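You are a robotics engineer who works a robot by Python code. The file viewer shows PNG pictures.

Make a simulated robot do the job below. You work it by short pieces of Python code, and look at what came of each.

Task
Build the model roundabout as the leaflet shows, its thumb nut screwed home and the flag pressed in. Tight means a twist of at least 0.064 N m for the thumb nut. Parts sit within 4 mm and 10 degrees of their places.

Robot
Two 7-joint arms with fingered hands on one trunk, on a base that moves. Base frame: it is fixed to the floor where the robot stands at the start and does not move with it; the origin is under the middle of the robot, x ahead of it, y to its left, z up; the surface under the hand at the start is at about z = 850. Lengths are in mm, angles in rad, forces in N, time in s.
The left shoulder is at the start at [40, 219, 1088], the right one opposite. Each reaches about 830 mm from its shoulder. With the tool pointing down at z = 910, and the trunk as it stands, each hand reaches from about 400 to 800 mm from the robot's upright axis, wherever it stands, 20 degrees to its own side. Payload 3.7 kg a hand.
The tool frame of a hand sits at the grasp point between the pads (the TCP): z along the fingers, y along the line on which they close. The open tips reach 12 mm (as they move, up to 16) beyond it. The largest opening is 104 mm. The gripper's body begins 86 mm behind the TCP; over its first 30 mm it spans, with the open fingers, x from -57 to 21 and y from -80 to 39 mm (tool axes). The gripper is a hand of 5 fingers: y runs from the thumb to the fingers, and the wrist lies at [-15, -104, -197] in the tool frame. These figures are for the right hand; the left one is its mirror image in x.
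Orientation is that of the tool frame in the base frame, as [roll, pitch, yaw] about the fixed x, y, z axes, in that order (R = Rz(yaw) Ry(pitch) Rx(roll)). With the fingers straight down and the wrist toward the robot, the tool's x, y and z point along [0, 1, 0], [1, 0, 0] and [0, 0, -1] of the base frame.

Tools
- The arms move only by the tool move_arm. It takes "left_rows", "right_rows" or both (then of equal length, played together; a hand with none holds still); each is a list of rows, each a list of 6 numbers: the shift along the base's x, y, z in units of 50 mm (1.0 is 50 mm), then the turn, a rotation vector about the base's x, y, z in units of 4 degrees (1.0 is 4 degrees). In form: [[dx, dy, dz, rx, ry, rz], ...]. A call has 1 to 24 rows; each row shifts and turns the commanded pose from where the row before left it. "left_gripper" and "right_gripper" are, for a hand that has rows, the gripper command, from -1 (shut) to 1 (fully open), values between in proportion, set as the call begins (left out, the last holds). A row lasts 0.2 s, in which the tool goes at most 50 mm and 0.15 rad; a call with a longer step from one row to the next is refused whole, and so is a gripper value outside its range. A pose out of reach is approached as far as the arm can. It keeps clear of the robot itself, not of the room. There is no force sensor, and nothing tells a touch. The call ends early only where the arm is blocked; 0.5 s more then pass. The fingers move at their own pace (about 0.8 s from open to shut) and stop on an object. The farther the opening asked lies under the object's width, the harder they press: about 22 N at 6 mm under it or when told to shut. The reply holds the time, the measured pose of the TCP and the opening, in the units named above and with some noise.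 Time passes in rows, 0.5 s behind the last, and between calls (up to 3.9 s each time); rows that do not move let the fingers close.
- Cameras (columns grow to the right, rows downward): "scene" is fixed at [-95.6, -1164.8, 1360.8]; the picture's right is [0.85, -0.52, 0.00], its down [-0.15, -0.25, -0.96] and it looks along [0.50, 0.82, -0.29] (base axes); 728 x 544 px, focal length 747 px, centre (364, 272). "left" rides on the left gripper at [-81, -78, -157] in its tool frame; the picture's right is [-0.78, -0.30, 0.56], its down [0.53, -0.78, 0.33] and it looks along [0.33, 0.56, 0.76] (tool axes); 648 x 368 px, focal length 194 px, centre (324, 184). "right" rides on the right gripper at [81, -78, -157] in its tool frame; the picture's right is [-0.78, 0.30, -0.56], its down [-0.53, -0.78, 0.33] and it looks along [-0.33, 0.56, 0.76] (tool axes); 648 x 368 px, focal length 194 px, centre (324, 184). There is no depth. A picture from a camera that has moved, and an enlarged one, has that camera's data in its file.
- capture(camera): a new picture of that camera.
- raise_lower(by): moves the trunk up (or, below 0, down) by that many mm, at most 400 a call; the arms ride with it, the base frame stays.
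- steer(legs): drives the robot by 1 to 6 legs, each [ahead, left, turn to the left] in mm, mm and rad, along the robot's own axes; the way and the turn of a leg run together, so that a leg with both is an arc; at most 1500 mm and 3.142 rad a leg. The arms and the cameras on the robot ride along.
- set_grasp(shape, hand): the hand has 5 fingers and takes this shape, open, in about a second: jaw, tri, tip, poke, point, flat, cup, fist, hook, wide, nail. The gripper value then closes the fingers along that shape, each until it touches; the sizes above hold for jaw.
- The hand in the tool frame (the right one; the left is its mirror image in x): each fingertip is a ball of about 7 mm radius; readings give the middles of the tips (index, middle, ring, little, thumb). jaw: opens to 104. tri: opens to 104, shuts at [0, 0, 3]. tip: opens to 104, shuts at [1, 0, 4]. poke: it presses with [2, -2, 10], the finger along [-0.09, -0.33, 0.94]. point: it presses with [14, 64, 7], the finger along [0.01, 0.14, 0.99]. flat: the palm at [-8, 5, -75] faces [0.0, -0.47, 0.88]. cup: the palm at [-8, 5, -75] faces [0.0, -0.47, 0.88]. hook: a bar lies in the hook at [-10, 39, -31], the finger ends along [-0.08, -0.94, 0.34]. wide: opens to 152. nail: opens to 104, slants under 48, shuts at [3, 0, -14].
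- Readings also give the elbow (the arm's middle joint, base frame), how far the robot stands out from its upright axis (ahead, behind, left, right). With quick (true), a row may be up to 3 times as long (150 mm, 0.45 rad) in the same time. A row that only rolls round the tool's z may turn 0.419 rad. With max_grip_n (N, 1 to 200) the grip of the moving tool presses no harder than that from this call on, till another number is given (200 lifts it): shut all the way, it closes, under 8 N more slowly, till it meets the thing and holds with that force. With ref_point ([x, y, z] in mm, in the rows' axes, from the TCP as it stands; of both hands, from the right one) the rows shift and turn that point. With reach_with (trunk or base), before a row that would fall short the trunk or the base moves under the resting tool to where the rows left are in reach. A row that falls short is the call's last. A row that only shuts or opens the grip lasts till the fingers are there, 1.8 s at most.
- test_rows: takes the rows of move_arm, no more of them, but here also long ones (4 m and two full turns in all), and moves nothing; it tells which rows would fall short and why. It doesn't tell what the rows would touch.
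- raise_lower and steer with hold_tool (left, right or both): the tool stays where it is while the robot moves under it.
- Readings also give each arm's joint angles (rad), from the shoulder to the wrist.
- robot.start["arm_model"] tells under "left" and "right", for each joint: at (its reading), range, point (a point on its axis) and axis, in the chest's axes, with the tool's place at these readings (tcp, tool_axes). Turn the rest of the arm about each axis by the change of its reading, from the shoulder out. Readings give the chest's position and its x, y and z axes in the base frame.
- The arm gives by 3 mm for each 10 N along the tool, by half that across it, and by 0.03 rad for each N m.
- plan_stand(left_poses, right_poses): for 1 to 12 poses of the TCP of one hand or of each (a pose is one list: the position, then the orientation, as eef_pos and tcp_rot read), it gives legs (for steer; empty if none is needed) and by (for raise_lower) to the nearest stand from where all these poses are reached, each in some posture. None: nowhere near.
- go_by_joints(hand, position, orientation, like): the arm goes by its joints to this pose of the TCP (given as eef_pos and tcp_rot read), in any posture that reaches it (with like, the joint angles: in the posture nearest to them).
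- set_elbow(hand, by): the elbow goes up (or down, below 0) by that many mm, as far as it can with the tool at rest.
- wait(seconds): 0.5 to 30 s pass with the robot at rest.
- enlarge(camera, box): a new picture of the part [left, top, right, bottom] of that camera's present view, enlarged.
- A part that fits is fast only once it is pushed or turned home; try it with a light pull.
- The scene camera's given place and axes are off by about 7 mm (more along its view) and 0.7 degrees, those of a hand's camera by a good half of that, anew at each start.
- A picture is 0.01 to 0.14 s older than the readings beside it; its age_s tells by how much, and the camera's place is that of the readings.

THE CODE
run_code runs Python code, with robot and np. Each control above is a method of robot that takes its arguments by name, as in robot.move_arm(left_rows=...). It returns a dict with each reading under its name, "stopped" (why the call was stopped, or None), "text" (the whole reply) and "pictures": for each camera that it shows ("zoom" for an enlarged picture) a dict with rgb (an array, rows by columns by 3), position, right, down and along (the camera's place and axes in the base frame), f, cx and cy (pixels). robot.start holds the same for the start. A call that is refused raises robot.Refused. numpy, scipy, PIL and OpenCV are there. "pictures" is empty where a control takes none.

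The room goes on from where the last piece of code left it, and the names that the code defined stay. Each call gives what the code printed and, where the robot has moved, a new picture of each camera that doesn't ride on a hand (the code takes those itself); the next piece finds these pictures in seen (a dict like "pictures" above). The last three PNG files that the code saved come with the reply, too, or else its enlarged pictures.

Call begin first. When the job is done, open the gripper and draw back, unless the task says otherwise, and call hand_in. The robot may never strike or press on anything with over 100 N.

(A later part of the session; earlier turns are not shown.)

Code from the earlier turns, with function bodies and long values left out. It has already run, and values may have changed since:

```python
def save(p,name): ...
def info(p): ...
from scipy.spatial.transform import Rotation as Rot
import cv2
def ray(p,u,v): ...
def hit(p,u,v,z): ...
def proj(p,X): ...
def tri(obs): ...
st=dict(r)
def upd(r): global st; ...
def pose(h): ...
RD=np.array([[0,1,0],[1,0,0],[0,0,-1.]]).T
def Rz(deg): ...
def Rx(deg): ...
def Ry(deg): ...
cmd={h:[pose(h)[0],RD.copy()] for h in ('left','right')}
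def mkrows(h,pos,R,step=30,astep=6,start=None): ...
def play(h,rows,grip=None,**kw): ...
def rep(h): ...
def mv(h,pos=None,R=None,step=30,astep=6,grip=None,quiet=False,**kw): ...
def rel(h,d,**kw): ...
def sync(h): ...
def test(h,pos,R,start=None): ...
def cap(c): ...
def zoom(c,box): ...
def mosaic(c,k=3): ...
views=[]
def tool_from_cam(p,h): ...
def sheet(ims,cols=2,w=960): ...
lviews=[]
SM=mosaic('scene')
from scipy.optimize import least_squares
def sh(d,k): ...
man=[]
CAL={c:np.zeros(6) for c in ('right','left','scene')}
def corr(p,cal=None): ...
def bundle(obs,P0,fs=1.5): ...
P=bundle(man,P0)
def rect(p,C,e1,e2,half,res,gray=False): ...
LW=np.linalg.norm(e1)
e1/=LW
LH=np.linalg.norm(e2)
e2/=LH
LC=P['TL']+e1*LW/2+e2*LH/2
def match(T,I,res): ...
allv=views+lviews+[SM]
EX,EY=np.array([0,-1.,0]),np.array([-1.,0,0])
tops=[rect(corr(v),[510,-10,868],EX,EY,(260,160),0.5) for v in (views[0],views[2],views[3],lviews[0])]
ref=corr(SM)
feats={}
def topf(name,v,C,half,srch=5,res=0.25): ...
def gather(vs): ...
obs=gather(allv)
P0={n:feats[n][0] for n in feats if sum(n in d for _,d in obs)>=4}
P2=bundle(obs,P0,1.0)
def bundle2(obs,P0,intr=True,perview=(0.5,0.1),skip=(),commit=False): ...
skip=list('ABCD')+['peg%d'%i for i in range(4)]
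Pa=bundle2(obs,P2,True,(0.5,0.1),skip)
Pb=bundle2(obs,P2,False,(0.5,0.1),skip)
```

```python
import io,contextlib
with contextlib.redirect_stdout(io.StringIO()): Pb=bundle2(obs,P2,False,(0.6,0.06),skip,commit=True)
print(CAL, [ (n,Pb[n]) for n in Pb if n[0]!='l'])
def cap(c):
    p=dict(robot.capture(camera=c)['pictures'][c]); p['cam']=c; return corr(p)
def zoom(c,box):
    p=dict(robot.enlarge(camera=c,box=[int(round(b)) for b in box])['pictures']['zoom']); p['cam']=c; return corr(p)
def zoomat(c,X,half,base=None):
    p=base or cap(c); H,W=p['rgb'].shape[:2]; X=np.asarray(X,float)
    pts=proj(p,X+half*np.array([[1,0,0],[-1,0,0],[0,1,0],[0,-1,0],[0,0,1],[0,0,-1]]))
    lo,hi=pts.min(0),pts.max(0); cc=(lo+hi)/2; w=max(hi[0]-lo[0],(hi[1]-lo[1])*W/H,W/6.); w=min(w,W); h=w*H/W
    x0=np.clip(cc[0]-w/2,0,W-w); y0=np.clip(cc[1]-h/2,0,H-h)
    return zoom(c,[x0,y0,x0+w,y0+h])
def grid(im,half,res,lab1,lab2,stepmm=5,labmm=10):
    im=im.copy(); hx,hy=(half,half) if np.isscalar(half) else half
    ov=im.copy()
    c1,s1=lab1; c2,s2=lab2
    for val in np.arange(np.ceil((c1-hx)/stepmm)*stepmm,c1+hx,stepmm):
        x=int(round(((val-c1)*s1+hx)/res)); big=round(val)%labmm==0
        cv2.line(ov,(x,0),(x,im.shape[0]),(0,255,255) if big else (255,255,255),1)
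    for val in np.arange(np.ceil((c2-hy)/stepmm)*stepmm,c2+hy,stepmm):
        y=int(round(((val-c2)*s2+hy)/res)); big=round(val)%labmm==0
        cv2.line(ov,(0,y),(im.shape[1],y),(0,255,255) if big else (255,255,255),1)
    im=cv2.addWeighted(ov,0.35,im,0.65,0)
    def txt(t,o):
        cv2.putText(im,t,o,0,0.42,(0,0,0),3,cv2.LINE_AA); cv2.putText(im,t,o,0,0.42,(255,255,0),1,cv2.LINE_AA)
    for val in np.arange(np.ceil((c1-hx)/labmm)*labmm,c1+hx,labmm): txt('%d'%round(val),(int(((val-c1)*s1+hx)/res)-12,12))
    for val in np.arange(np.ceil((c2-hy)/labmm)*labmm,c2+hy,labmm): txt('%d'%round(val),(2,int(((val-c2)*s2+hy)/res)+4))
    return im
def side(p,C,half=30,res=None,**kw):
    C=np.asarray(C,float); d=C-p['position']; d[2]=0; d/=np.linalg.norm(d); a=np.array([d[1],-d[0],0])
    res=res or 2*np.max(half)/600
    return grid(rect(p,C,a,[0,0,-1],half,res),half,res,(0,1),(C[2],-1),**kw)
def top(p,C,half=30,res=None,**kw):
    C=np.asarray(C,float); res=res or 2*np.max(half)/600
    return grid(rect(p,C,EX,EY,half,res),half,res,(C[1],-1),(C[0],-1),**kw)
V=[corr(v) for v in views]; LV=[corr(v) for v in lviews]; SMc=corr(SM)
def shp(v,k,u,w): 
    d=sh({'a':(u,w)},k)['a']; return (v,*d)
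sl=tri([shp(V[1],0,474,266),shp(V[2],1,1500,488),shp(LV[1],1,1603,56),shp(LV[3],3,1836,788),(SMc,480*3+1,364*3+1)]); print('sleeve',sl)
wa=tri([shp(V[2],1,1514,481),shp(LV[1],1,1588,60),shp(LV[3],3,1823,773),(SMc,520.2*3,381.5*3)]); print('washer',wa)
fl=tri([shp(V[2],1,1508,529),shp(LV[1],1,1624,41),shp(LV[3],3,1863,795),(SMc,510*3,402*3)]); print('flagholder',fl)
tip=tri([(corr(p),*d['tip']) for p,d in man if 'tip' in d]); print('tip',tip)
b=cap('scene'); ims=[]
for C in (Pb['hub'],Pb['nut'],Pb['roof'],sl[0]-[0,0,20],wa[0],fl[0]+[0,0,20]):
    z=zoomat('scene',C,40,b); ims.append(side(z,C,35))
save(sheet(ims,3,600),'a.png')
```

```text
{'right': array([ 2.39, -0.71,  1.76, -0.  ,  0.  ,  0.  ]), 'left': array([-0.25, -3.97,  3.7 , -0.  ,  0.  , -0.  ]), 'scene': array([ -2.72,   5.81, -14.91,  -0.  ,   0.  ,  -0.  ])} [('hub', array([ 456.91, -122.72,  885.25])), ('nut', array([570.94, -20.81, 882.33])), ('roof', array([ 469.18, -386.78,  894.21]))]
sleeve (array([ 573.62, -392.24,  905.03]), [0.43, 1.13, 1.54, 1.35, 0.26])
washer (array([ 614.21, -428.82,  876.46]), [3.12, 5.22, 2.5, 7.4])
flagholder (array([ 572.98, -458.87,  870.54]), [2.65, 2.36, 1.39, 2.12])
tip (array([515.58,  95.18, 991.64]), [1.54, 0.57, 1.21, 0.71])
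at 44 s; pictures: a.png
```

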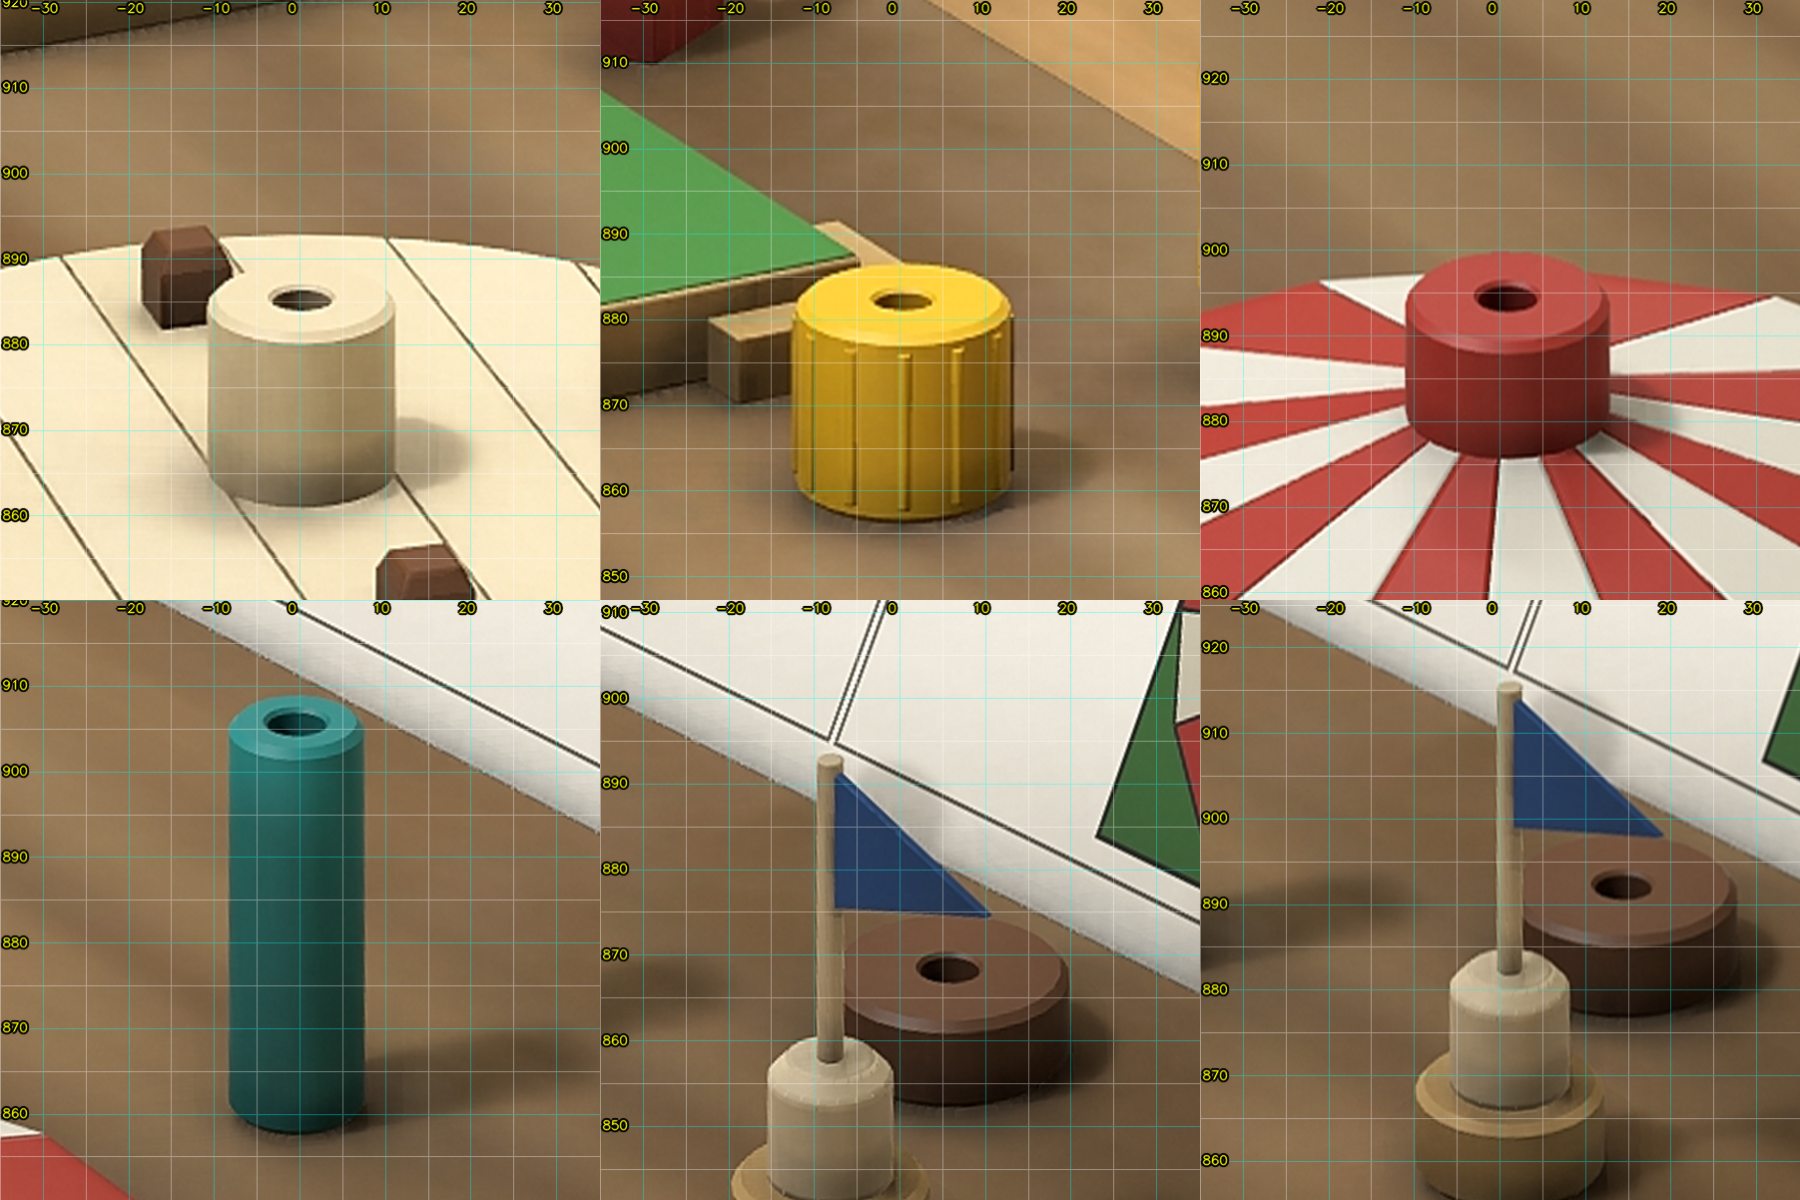

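```python
mv('right',[470,-400,1050],RD)
def grip(h,g,n=4,**kw):
    r=play(h,[[0.]*6]*n,g,**kw); return r
def gcmd(w): return float(np.clip(w/104*2-1,-1,1))
ims=[]
for shape in ('tri','tip','nail'):
    upd(robot.set_grasp(shape=shape,hand='right'))
    for w in (60,40,28,16,4):
        grip('right',gcmd(w),1); print(shape,w,st['right_grip_width'],st['right_fingertips'])
        if w==28:
            ims.append(zoomat('scene',pose('right')[0]+[0,0,50],90)['rgb']); ims.append(cv2.resize(zoom('right',[200,100,480,330])['rgb'],(728,413)))
save(sheet(ims,2,728),'a.png')
```

```text
right t 45.3 pos [ 469.6 -399.8 1053. ] err [-0.4  0.2  3. ] roterr [0.23 0.32 0.3 ] w 103.9
tri 60 59.3 [[8.7, 37.0, 4.2], [-8.8, 36.8, 4.4], [-24.3, -6.4, -55.3], [-35.9, -7.9, -60.5], [0.3, -37.5, 2.9]]
tri 40 39.8 [[8.9, 26.8, 4.1], [-9.4, 26.7, 3.6], [-24.3, -6.4, -55.3], [-37.0, -8.2, -62.2], [0.0, -26.9, 2.9]]
tri 28 24.7 [[9.9, 19.9, 4.3], [-8.9, 19.6, 4.3], [-25.7, -7.7, -56.9], [-35.8, -8.3, -62.1], [-0.1, -18.7, 3.0]]
tri 16 14.5 [[9.0, 15.4, 3.3], [-9.0, 14.9, 4.4], [-24.8, -6.9, -54.9], [-35.8, -8.3, -62.1], [0.4, -16.1, 3.5]]
tri 4 3.5 [[9.5, 9.3, 4.4], [-8.6, 8.7, 4.4], [-26.3, -6.7, -56.0], [-35.8, -8.3, -62.1], [0.1, -9.9, 2.5]]
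tip 60 57.1 [[-0.6, 35.9, 3.2], [-8.6, -3.8, -47.6], [-25.2, -6.9, -54.7], [-35.8, -8.3, -62.1], [0.2, -37.2, 2.9]]
tip 40 36.1 [[-0.1, 25.1, 4.1], [-8.6, -3.8, -47.6], [-24.8, -7.5, -55.4], [-36.4, -7.9, -62.6], [0.1, -25.8, 2.9]]
tip 28 25.4 [[0.1, 20.7, 4.0], [-8.6, -3.8, -47.6], [-25.4, -7.2, -55.3], [-36.1, -8.0, -62.0], [-0.2, -22.5, 2.7]]
tip 16 14.6 [[2.1, 4.0, 1.1], [-8.6, -4.0, -49.6], [-24.6, -6.4, -58.2], [-36.3, -7.2, -64.4], [1.4, -6.2, 0.2]]
tip 4 7.5 [[2.1, 4.5, 1.8], [-8.6, -4.2, -49.0], [-24.5, -7.8, -57.9], [-36.6, -8.0, -62.7], [0.3, -6.0, 0.4]]
nail 60 60.4 [[0.3, 37.7, -4.5], [-9.2, -3.8, -46.9], [-24.9, -6.6, -55.3], [-36.3, -7.9, -61.8], [0.2, -37.8, -6.1]]
nail 40 38.6 [[1.6, 25.2, -13.8], [-9.2, -4.0, -48.3], [-24.3, -7.4, -56.3], [-37.1, -8.5, -62.3], [1.5, -26.5, -14.9]]
nail 28 28.7 [[2.3, 21.1, -13.7], [-9.3, -4.2, -46.6], [-24.6, -7.3, -54.6], [-36.3, -7.3, -60.9], [2.2, -22.4, -15.2]]
nail 16 14.9 [[2.7, 13.8, -13.8], [-9.3, -4.2, -46.6], [-24.6, -7.3, -54.6], [-35.8, -7.9, -61.8], [3.3, -14.9, -15.2]]
nail 4 5.5 [[4.3, 9.7, -13.9], [-9.3, -4.2, -46.6], [-24.6, -7.3, -54.6], [-36.5, -7.9, -62.8], [2.8, -10.4, -15.1]]
at 66 s; pictures: scene, a.png
```

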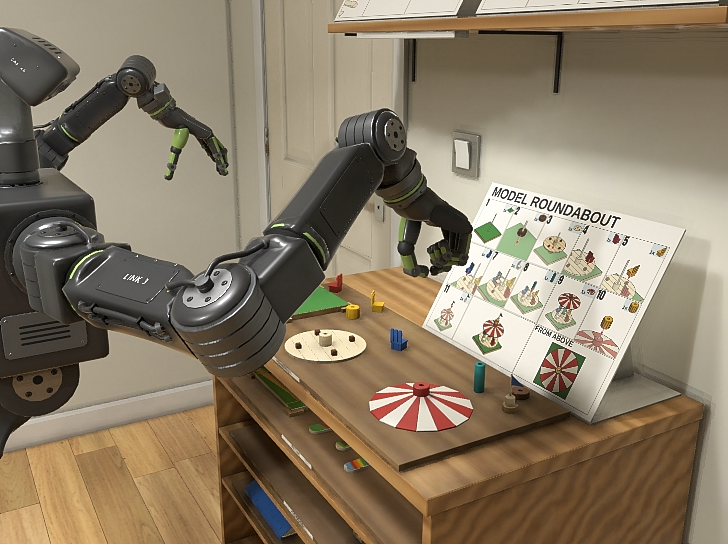

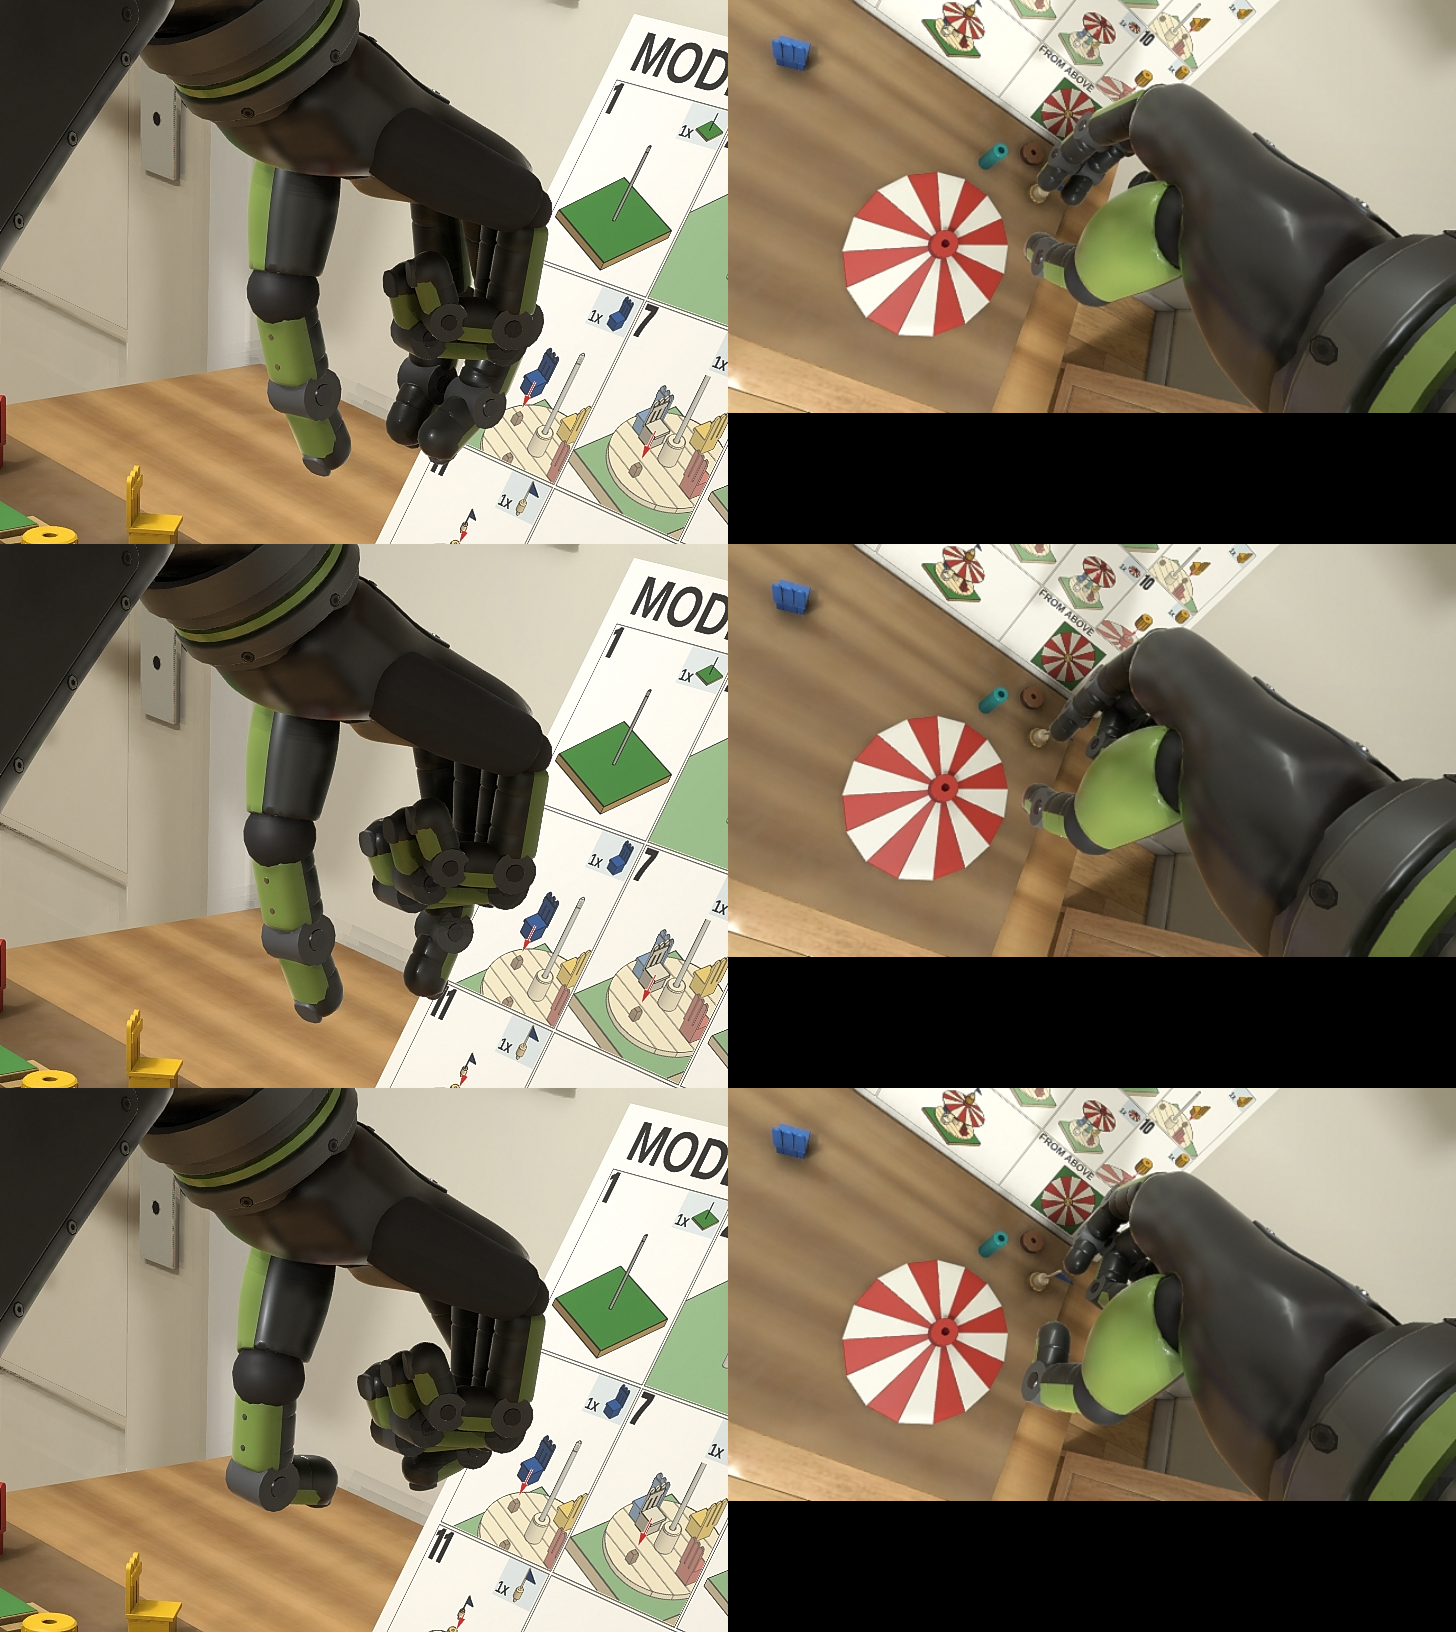

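```python
ims=[]
def toolview(p,h,ax,half=75):
    Pt,R=pose(h); C=Pt+R@np.array([0,0,-55.])
    if ax=='y': a=R[:,1]
    else: a=R[:,0]
    s=1 if a@p['right']>0 else -1; res=2*half/700
    return grid(rect(p,C,a*s,R[:,2],half,res),half,res,(0,s),(-55,1),10,20)
mv('right',[470,-400,1050],Rz(-36.5)@RD)
for shape in ('tri','tip'):
    upd(robot.set_grasp(shape=shape,hand='right')); grip('right',gcmd(38),1); upd(robot.wait(seconds=0.5)); print(st['right_grip_width'],st['right_fingertips'])
    ims.append(toolview(zoomat('scene',pose('right')[0]+[0,0,55],95),'right','y'))
print(test('right',[470,-400,1050],Rz(-126.5)@RD).split('\n')[0])
save(sheet(ims,2,700),'a.png')
z=zoomat('scene',tip[0],30); save(z,'b.png')
```

```text
right t 67.5 pos [ 469.9 -399.6 1052. ] err [-0.1  0.4  2. ] roterr [-0.14  0.29  0.24] w 4.9
37.6 [[8.6, 26.1, 3.8], [-9.8, 26.5, 4.4], [-24.6, -7.3, -54.6], [-36.3, -7.6, -62.2], [0.4, -27.2, 2.8]]
39.4 [[-0.2, 26.5, 3.5], [-9.2, -4.3, -47.4], [-24.6, -7.3, -54.6], [-35.7, -8.3, -61.8], [-0.5, -26.5, 3.6]]
every row is in reach
at 74 s; pictures: scene, a.png, b.png
```

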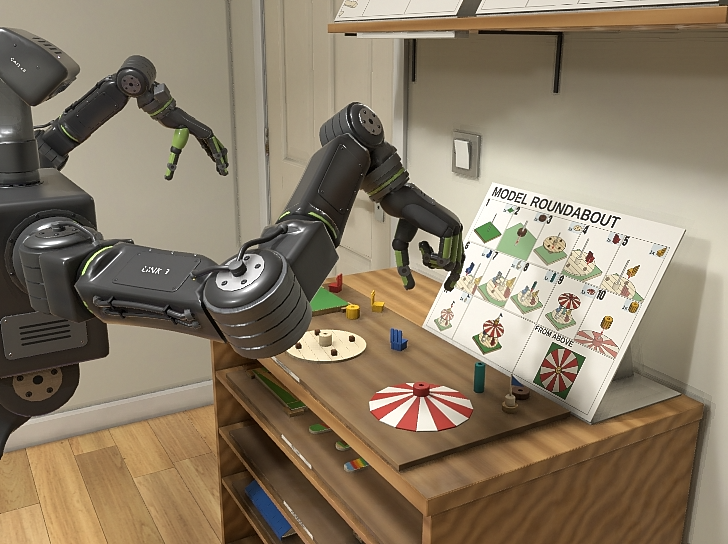

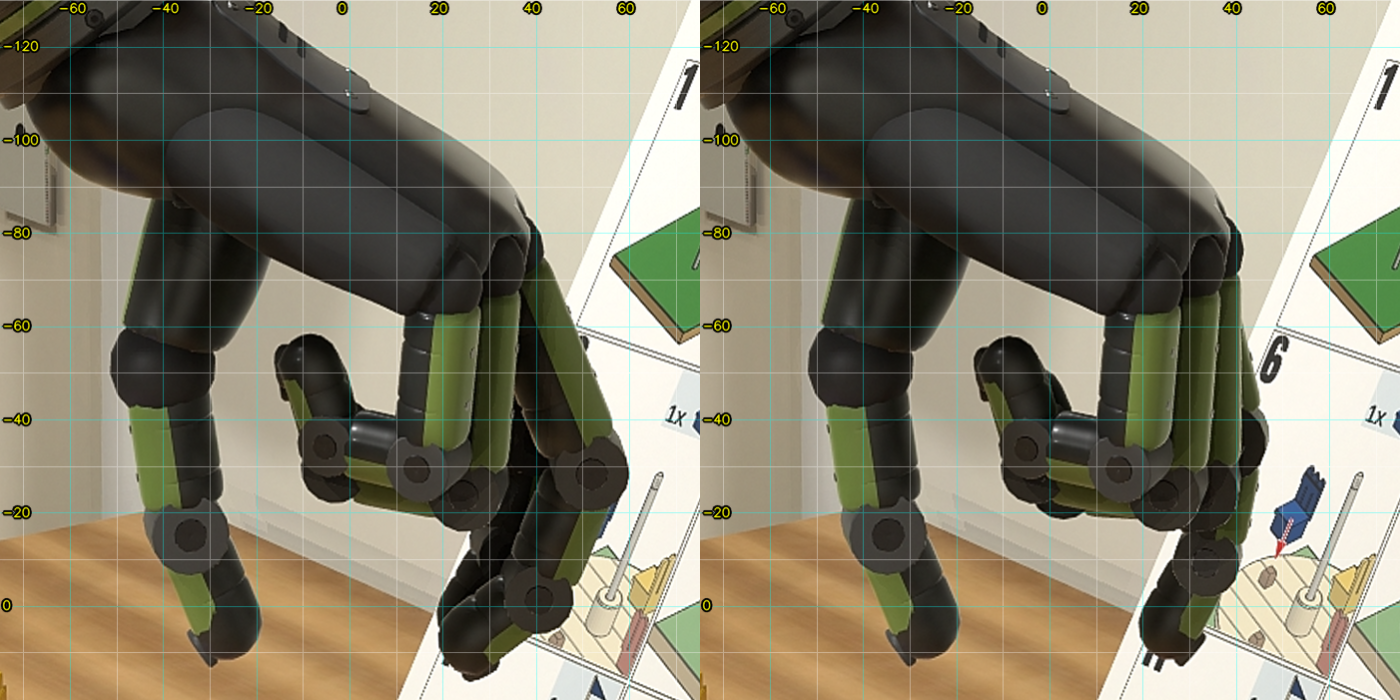

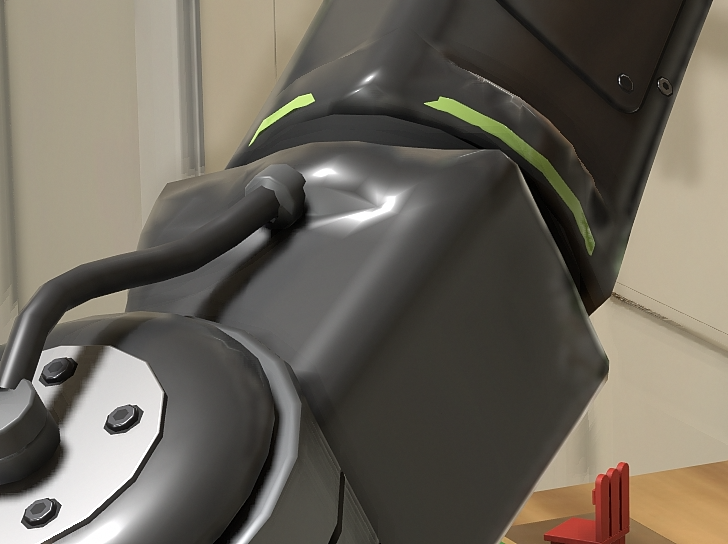

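```python
from scipy.ndimage import map_coordinates, gaussian_filter1d
def sample(p,X):
    uv=proj(p,X)-0.5; im=np.asarray(p['rgb']).astype(np.float32)
    return np.stack([map_coordinates(im[...,k],[uv[...,1],uv[...,0]],order=1,mode='nearest') for k in range(3)],-1)
def fitcirc(p,C,r,srch=1.5,a=np.array([1.,0,0]),b=np.array([0,1.,0]),arc=(0,360),sign=1,fixr=False,it=3):
    C=np.array(C,float); th=np.radians(np.arange(arc[0],arc[1],4.)); dirs=np.cos(th)[:,None]*a+np.sin(th)[:,None]*b; r0=r
    for k in range(it):
        rs=np.arange(max(0.1,r-srch-0.5),r+srch+0.5,0.05)
        S=sample(p,C+rs[None,:,None]*dirs[:,None,:])
        G=gaussian_filter1d(S,3,axis=1,order=1,mode='nearest')
        g=G.sum(-1)*sign if sign else np.linalg.norm(G,axis=-1)
        j=g.argmax(1); rr=rs[j]; w=np.sqrt(np.clip(g.max(1),1e-3,None)); w/=w.max()
        pts=np.c_[rr*np.cos(th),rr*np.sin(th)]
        f=lambda x:(np.linalg.norm(pts-x[:2],axis=1)-(r0 if fixr else x[2]))*w
        s=least_squares(f,[0,0,r],loss='cauchy',f_scale=0.08)
        C=C+a*s.x[0]+b*s.x[1]; r=r0 if fixr else s.x[2]; inl=np.mean(np.abs(f(s.x)/w)<0.2); srch=max(0.6,srch*0.6)
    return C,r,inl
def draw(p,circs=(),pts=(),lines=(),k=1):
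    im=np.ascontiguousarray(p['rgb']).copy()
    if k!=1: im=cv2.resize(im,None,fx=k,fy=k,interpolation=cv2.INTER_CUBIC)
    th=np.linspace(0,2*np.pi,37)
    for C,r,*col in circs:
        uv=proj(p,np.array(C)+r*np.c_[np.cos(th),np.sin(th),0*th])*k-0.5
        for u in uv: cv2.circle(im,tuple(int(x*16) for x in u),10,col[0] if col else (0,255,255),-1,cv2.LINE_AA,4)
    for X in pts:
        u=proj(p,X)*k-0.5; cv2.drawMarker(im,tuple(int(round(x)) for x in u),(255,0,255),cv2.MARKER_CROSS,9,1)
    for A,B in lines:
        u=proj(p,np.array([A,B],float))*k-0.5; cv2.line(im,tuple(int(x*16) for x in u[0]),tuple(int(x*16) for x in u[1]),(255,0,255),1,cv2.LINE_AA,4)
    return im
def goto(h,pos,R=None,tol=0.35,n=3,**kw):
    """closed loop on the readings; only in free air"""
    pos=np.array(pos,float); R=cmd[h][1] if R is None else R
    off=cmd[h][0]-pose(h)[0]
    if np.linalg.norm(off)>5: off=off*0
    r=mv(h,pos+off,R,quiet=True,**kw)
    for i in range(n):
        if r.get('stopped'): break
        p,Rm=pose(h); e=pos-p; er=Rot.from_matrix(R@Rm.T).as_rotvec(degrees=True)
        if np.linalg.norm(e)<tol and np.linalg.norm(er)<0.25: break
        if np.linalg.norm(e)>8: print('FAR OFF',e); break
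        r=mv(h,cmd[h][0]+e,Rot.from_rotvec(er*0.8,degrees=True).as_matrix()@cmd[h][1],quiet=True)
    p,Rm=pose(h); print(h,'t',st['time'],'at',p,'err',p-pos,'roterr',Rot.from_matrix(Rm@R.T).as_rotvec(degrees=True),'w',st[h+'_grip_width'])
    return r
upd(robot.set_grasp(shape='tri',hand='right')); grip('right',gcmd(40),1)
TZ=860.5
W0=tri([shp(LV[1],1,1588,60),shp(LV[3],3,1823,773),shp(V[2],1,1514,481)]); print(W0)
goto('right',[610,-440,980],RD)
b=cap('right'); z1=zoomat('right',[600,-430,875],60,b)
s1=zoomat('scene',[600,-430,890],60)
save(z1,'a.png'); save(s1,'b.png')
```

```text
(array([ 619.08, -440.6 ,  863.34]), [3.2, 1.9, 1.94])
right t 81.1 at [ 609.  -439.6  979.4] err [-1.   0.4 -0.6] roterr [ 0.17 -0.03 -0.05] w 40.6
at 81 s; pictures: scene, a.png, b.png
```

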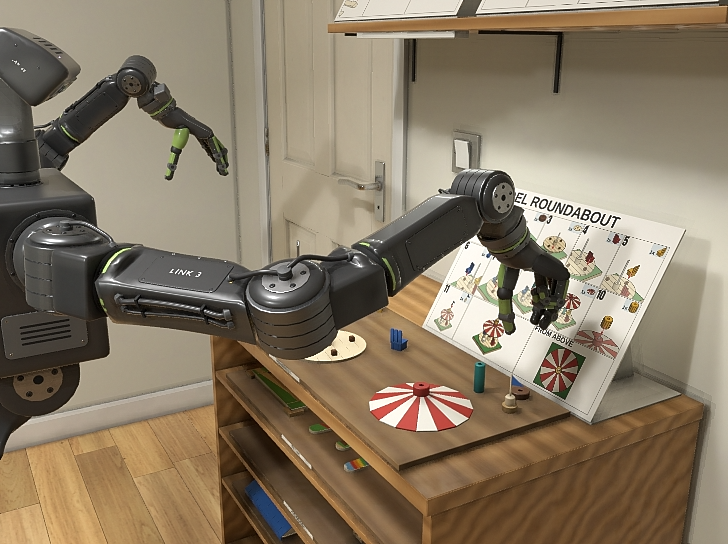

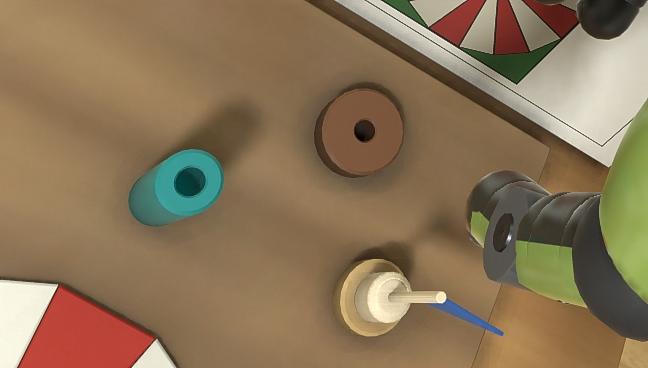

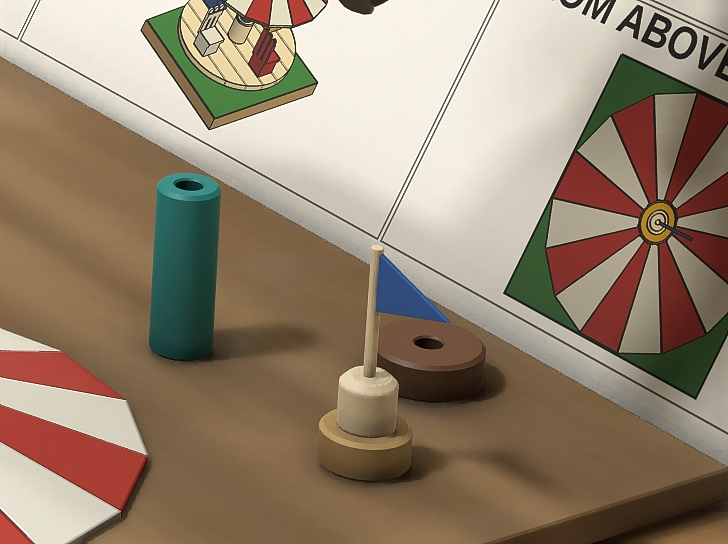

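```python
print(st['right_elbow'],st['right_joint angles'],cmd['right'][0])
def circ3(obs,r,srch=1.2,sign=1):
    X,_=tri(obs)
    for it in range(2):
        o2=[]
        for p,u,v in obs:
            C,rr,inl=fitcirc(p,hit(p,u,v,X[2]),r,srch,sign=sign); o2.append((p,*proj(p,C)))
            if it: print('   ',p['cam'],C,round(rr,2),round(inl,2))
        obs=o2; X,e=tri(obs)
    return X,e
WA,e=circ3([(z1,364,130),(s1,429,343)],3.5); print('washer',WA,e)
SL,e=circ3([(z1,190,182),(s1,188,185)],3.5); print('sleeve',SL,e)
print('flag top',tri([(z1,441,297),(s1,377,248)]),'flag tip',tri([(z1,503,333),(s1,452,323)]))
for i in range(6):
    rel('right',[0.5,0,-0.5],quiet=True); print(pose('right')[0],pose('right')[0]-cmd['right'][0],st['chest position'])
for i in range(6):
    rel('right',[-0.5,0,0.5],quiet=True); print(pose('right')[0],pose('right')[0]-cmd['right'][0],st['chest position'])
for i in range(3):
    upd(robot.wait(seconds=1)); print(pose('right')[0],pose('right')[0]-cmd['right'][0],st['chest position'])
```

```text
[226.1, -475.1, 1083.1] [1.496, 0.998, -1.119, 1.185, -1.852, 1.272, -2.998] [ 610.9 -442.1  978.1]
    right [ 613.81 -434.97  869.92] 3.52 0.87
    scene [ 615.88 -435.48  869.92] 3.28 0.69
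washer [ 614.63 -435.54  869.93] [0.93, 0.93]
    right [ 572.18 -390.62  905.11] 3.6 0.86
    scene [ 573.95 -391.35  905.11] 3.22 0.76
sleeve [ 572.93 -391.16  905.12] [0.92, 0.92]
flag top (array([ 571.23, -461.11,  916.25]), [0.71, 0.71]) flag tip (array([ 571.15, -487.15,  907.57]), [0.96, 0.96])
[ 608.8 -439.6  979.4] [-2.6  2.5  1.8] [0.3, -0.7, 1088.6]
[ 611.3 -440.1  980.2] [-0.6  2.   3.1] [0.3, -0.7, 1088.6]
[ 610.2 -440.6  979. ] [-2.2  1.5  2.4] [0.3, -0.7, 1088.6]
[ 612.6 -440.3  977.9] [-0.3  1.8  1.8] [0.4, -0.6, 1088.6]
[ 612.3 -441.   977.5] [-1.1  1.1  1.9] [0.3, -0.7, 1088.6]
[ 612.3 -440.8  977.5] [-1.6  1.3  2.4] [0.3, -0.7, 1088.6]
[ 612.7 -440.3  978.2] [-0.7  1.8  2.6] [0.3, -0.7, 1088.6]
[ 610.8 -441.   977.5] [-2.1  1.1  1.4] [0.3, -0.7, 1088.6]
[ 611.6 -441.   978. ] [-0.8  1.1  1.4] [0.3, -0.7, 1088.6]
[ 611.3 -441.2  979.4] [-0.6  0.9  2.3] [0.3, -0.7, 1088.6]
[ 609.4 -442.4  979.9] [-2.  -0.3  2.3] [0.2, -0.7, 1088.6]
[ 610.3 -440.   981.2] [-0.6  2.1  3.1] [0.4, -0.6, 1088.6]
[ 610.3 -439.9  981.2] [-0.6  2.2  3.1] [0.3, -0.7, 1088.6]
[ 610.3 -440.   981.2] [-0.6  2.1  3.1] [0.3, -0.7, 1088.6]
[ 610.3 -440.   981.2] [-0.6  2.1  3.1] [0.3, -0.7, 1088.6]
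at 89 s; pictures: scene
```

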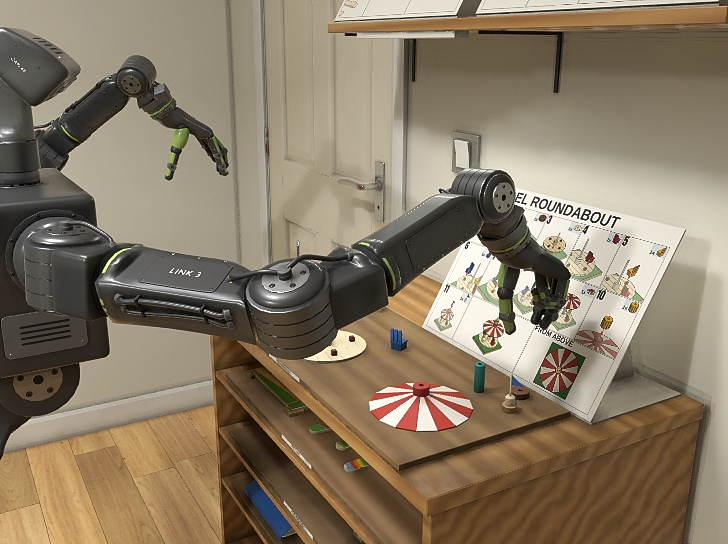

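```python
mv('right',[590,-420,985],Rz(-15)@RD); print(st['right_joint angles'])
b=cap('right'); u=proj(b,WA); box=[u[0]-54,u[1]-31,u[0]+54,u[1]+31]
z0=zoom('right',box)
for i in range(8):
    d=[0,0,0] if i<4 else [0.5,0,0]
    rel('right',d,quiet=True)
    z=zoom('right',box); zz=dict(z0); zz['rgb']=z['rgb']
    C,_,inl=fitcirc(zz,WA,3.5,3); C2,_,_=fitcirc(z,WA,3.5,3)
    print('read-cmd',pose('right')[0]-cmd['right'][0],'img shift',C-WA,'est',C2-WA,round(inl,2),st['right_tcp_rot'],st['right_joint angles'])
```

```text
right t 90.4 pos [ 589.6 -418.9  987.6] err [-0.4  1.1  2.6] roterr [-0.21  0.09 -0.29] w 40.6
[1.513, 1.035, -1.159, 1.412, -2.03, 1.388, -2.553]
read-cmd [-0.1  1.   2.3] img shift [-0.42 -0.94  0.  ] est [-0.5  -0.79  0.  ] 0.89 [-3.141, 0.005, 1.305] [1.513, 1.033, -1.157, 1.41, -2.028, 1.388, -2.557]
read-cmd [-0.2  1.   2.5] img shift [-0.38 -0.92  0.  ] est [-0.49 -0.79  0.  ] 0.92 [-3.141, 0.005, 1.307] [1.513, 1.033, -1.157, 1.41, -2.028, 1.388, -2.559]
read-cmd [-0.2  0.9  2.5] img shift [-0.43 -0.83  0.  ] est [-0.49 -0.82  0.  ] 0.94 [-3.141, 0.005, 1.307] [1.513, 1.033, -1.157, 1.408, -2.028, 1.388, -2.559]
read-cmd [-0.2  0.9  2.4] img shift [-0.42 -0.86  0.  ] est [-0.47 -0.76  0.  ] 0.92 [-3.141, 0.005, 1.307] [1.513, 1.033, -1.157, 1.408, -2.028, 1.388, -2.559]
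read-cmd [-0.7  0.9  2.4] img shift [-0.4  -0.87  0.  ] est [-0.46 -0.77  0.  ] 0.92 [-3.141, 0.005, 1.307] [1.513, 1.033, -1.157, 1.408, -2.028, 1.388, -2.559]
read-cmd [-1.2  0.9  2.4] img shift [-0.38 -0.91  0.  ] est [-0.46 -0.81  0.  ] 0.96 [-3.141, 0.005, 1.307] [1.513, 1.033, -1.157, 1.408, -2.028, 1.388, -2.559]
read-cmd [-1.6  1.1  2.4] img shift [-0.42 -0.99  0.  ] est [-0.41 -0.73  0.  ] 0.87 [-3.141, 0.003, 1.307] [1.513, 1.033, -1.157, 1.41, -2.028, 1.388, -2.557]
read-cmd [-0.8  1.5  2. ] img shift [-1.45 -1.53  0.  ] est [ 1.52 -0.09  0.  ] 0.98 [-3.141, 0.005, 1.307] [1.513, 1.03, -1.159, 1.405, -2.03, 1.386, -2.559]
at 93 s; pictures: scene, 303_zoom.png, 305_zoom.png, 307_zoom.png
```

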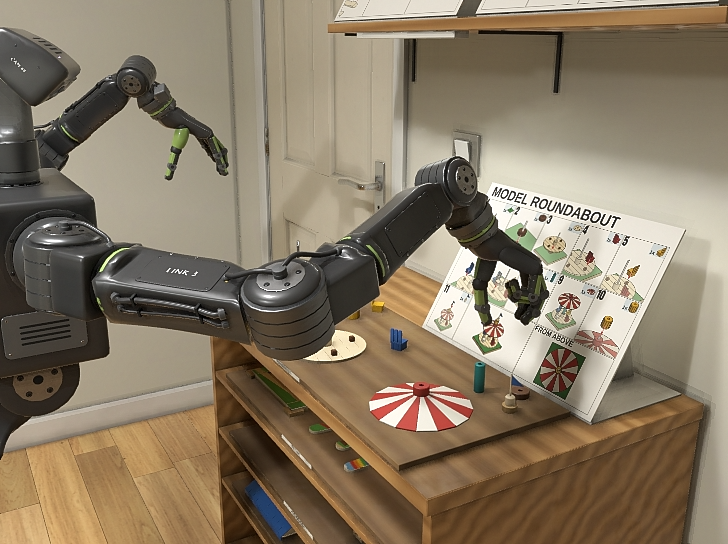

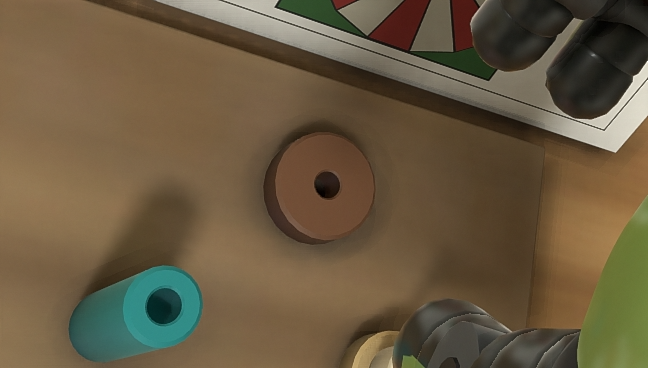

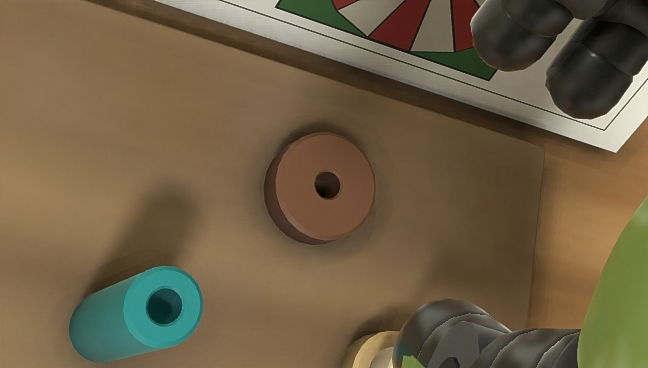

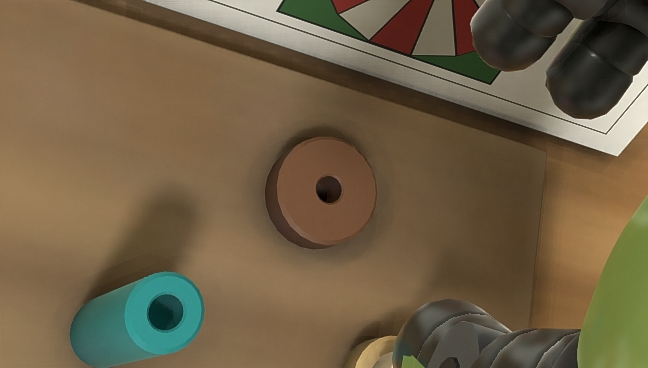

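```python
TZ=860.0
WA=np.array([614.2,-435.8,870.0])
R=Rz(-15)@RD
tgt=WA-R@np.array([0,0.7,0])
goto('right',[tgt[0],tgt[1],930],R,tol=0.8,n=1)
print(test('right',[tgt[0],tgt[1],873],R).split('\n')[0])
goto('right',[tgt[0],tgt[1],895],R,tol=0.8,n=1,step=12)
def intool(h,X):
    p,R=pose(h); return R.T@(np.array(X)-p)
z=zoomat('right',WA,35); C,r,inl=fitcirc(z,WA,3.5,2); print(C,r,inl,intool('right',C),st['right_fingertips'],st['right_joint angles'])
save({'rgb':draw(z,[(C,3.5),(C,13)],k=2)},'a.png'); save(zoomat('scene',[605,-440,900],70),'b.png')
```

```text
right t 94.7 at [ 613.9 -434.3  930.5] err [0.38 1.32 0.5 ] roterr [ 0.29 -0.04 -0.11] w 40.6
every row is in reach
right t 96.1 at [ 614.9 -434.3  895.4] err [1.38 1.32 0.4 ] roterr [-0.17  0.26 -0.29] w 40.6
[ 615.51 -435.53  870.  ] 3.508358744392058 0.8777777777777778 [-0.92  1.01 25.4 ] [[8.7, 27.3, 4.1], [-8.8, 27.4, 3.8], [-24.6, -7.3, -54.6], [-37.5, -8.1, -62.0], [-1.1, -28.3, 3.3]] [1.349, 1.004, -1.199, 1.297, -2.073, 1.161, -2.571]
at 96 s; pictures: scene, a.png, b.png
```

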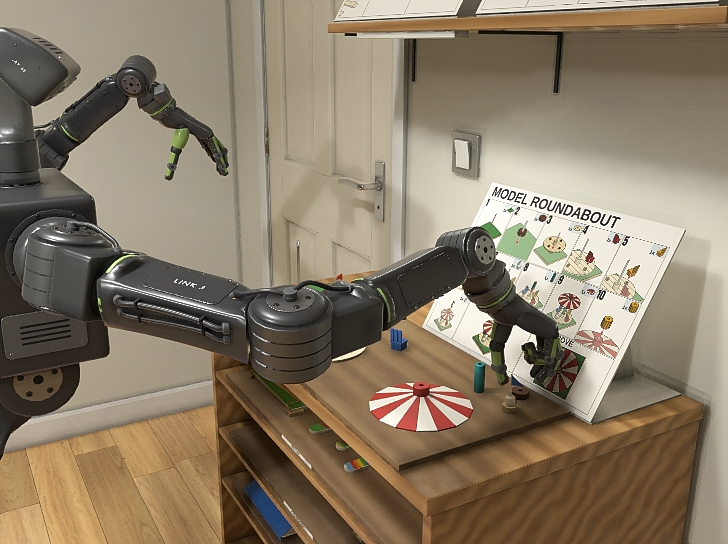

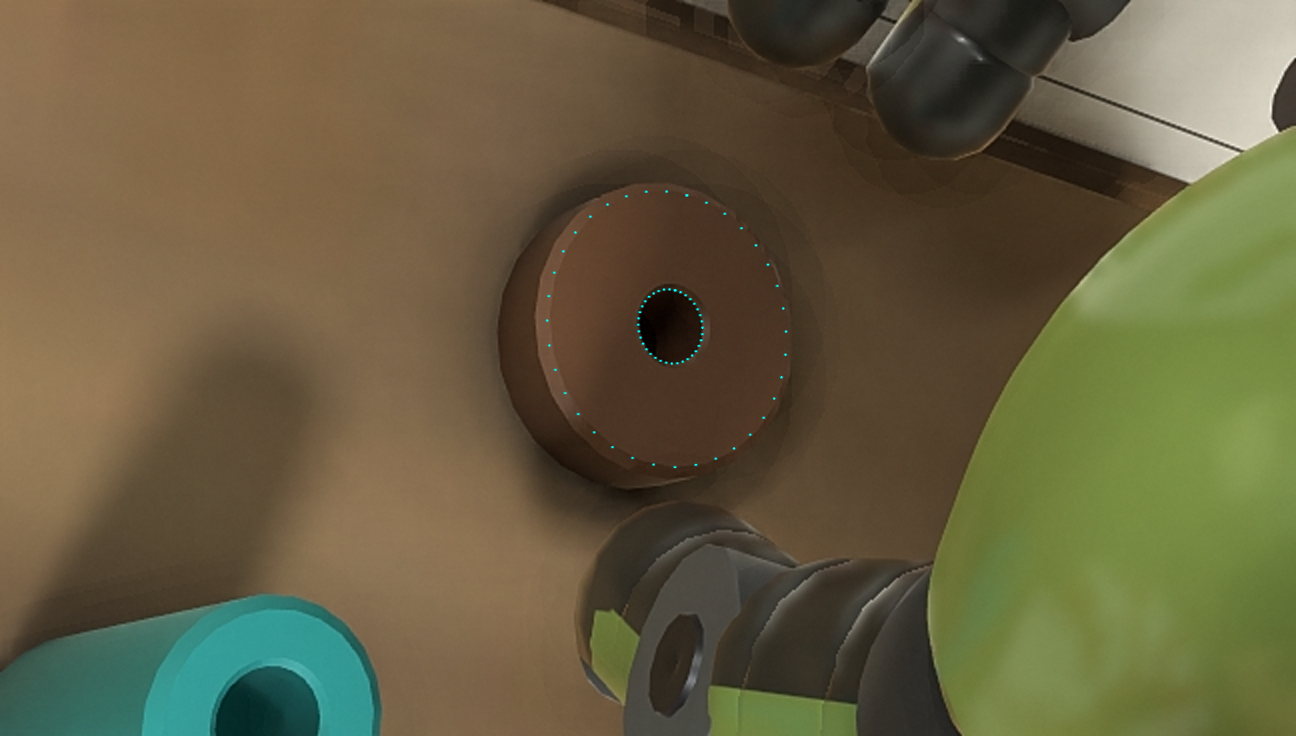

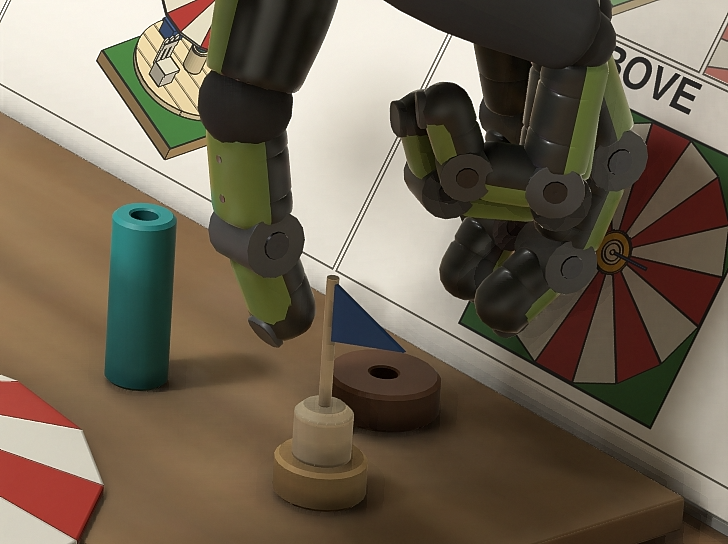

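```python
rel('right',[0,-0.7,-21.7],step=6); print(st['right_elbow'])
save(zoomat('scene',[612,-438,880],30),'b.png')
grip('right',-1,1,max_grip_n=8); grip('right',-1,3); print(st['right_grip_width'],st['right_fingertips']); rep('right')
rel('right',[0,0,16],step=8)
print(st['right_grip_width'],st['right_fingertips'])
save(zoomat('scene',[612,-438,885],30),'c.png')
z=zoomat('right',pose('right')[0],35); save(draw(z,k=1) if 0 else z,'a.png')
```

```text
right t 97.2 pos [ 612.8 -434.1  873.1] err [-3.3   2.18  2.  ] roterr [ 0.06  0.22 -0.26] w 40.6
[218.3, -478.2, 1049.7]
21.1 [[9.4, 15.3, 3.5], [-8.2, 15.2, 3.7], [-24.8, -6.2, -64.6], [-36.3, -5.5, -69.7], [-0.1, -19.3, 3.1]]
right t 99.9 pos [ 613.  -435.8  873.1] err [-3.1   0.48  2.  ] roterr [ 0.06  0.22 -0.26] w 21.1
right t 100.7 pos [ 612.9 -434.2  888.9] err [-3.2   2.08  1.8 ] roterr [ 0.06  0.22 -0.26] w 21.1
21.1 [[9.4, 15.3, 3.5], [-8.2, 15.2, 3.7], [-25.4, -4.5, -65.0], [-36.3, -5.5, -69.7], [-0.1, -19.3, 3.1]]
at 101 s; pictures: scene, b.png, c.png, a.png
```

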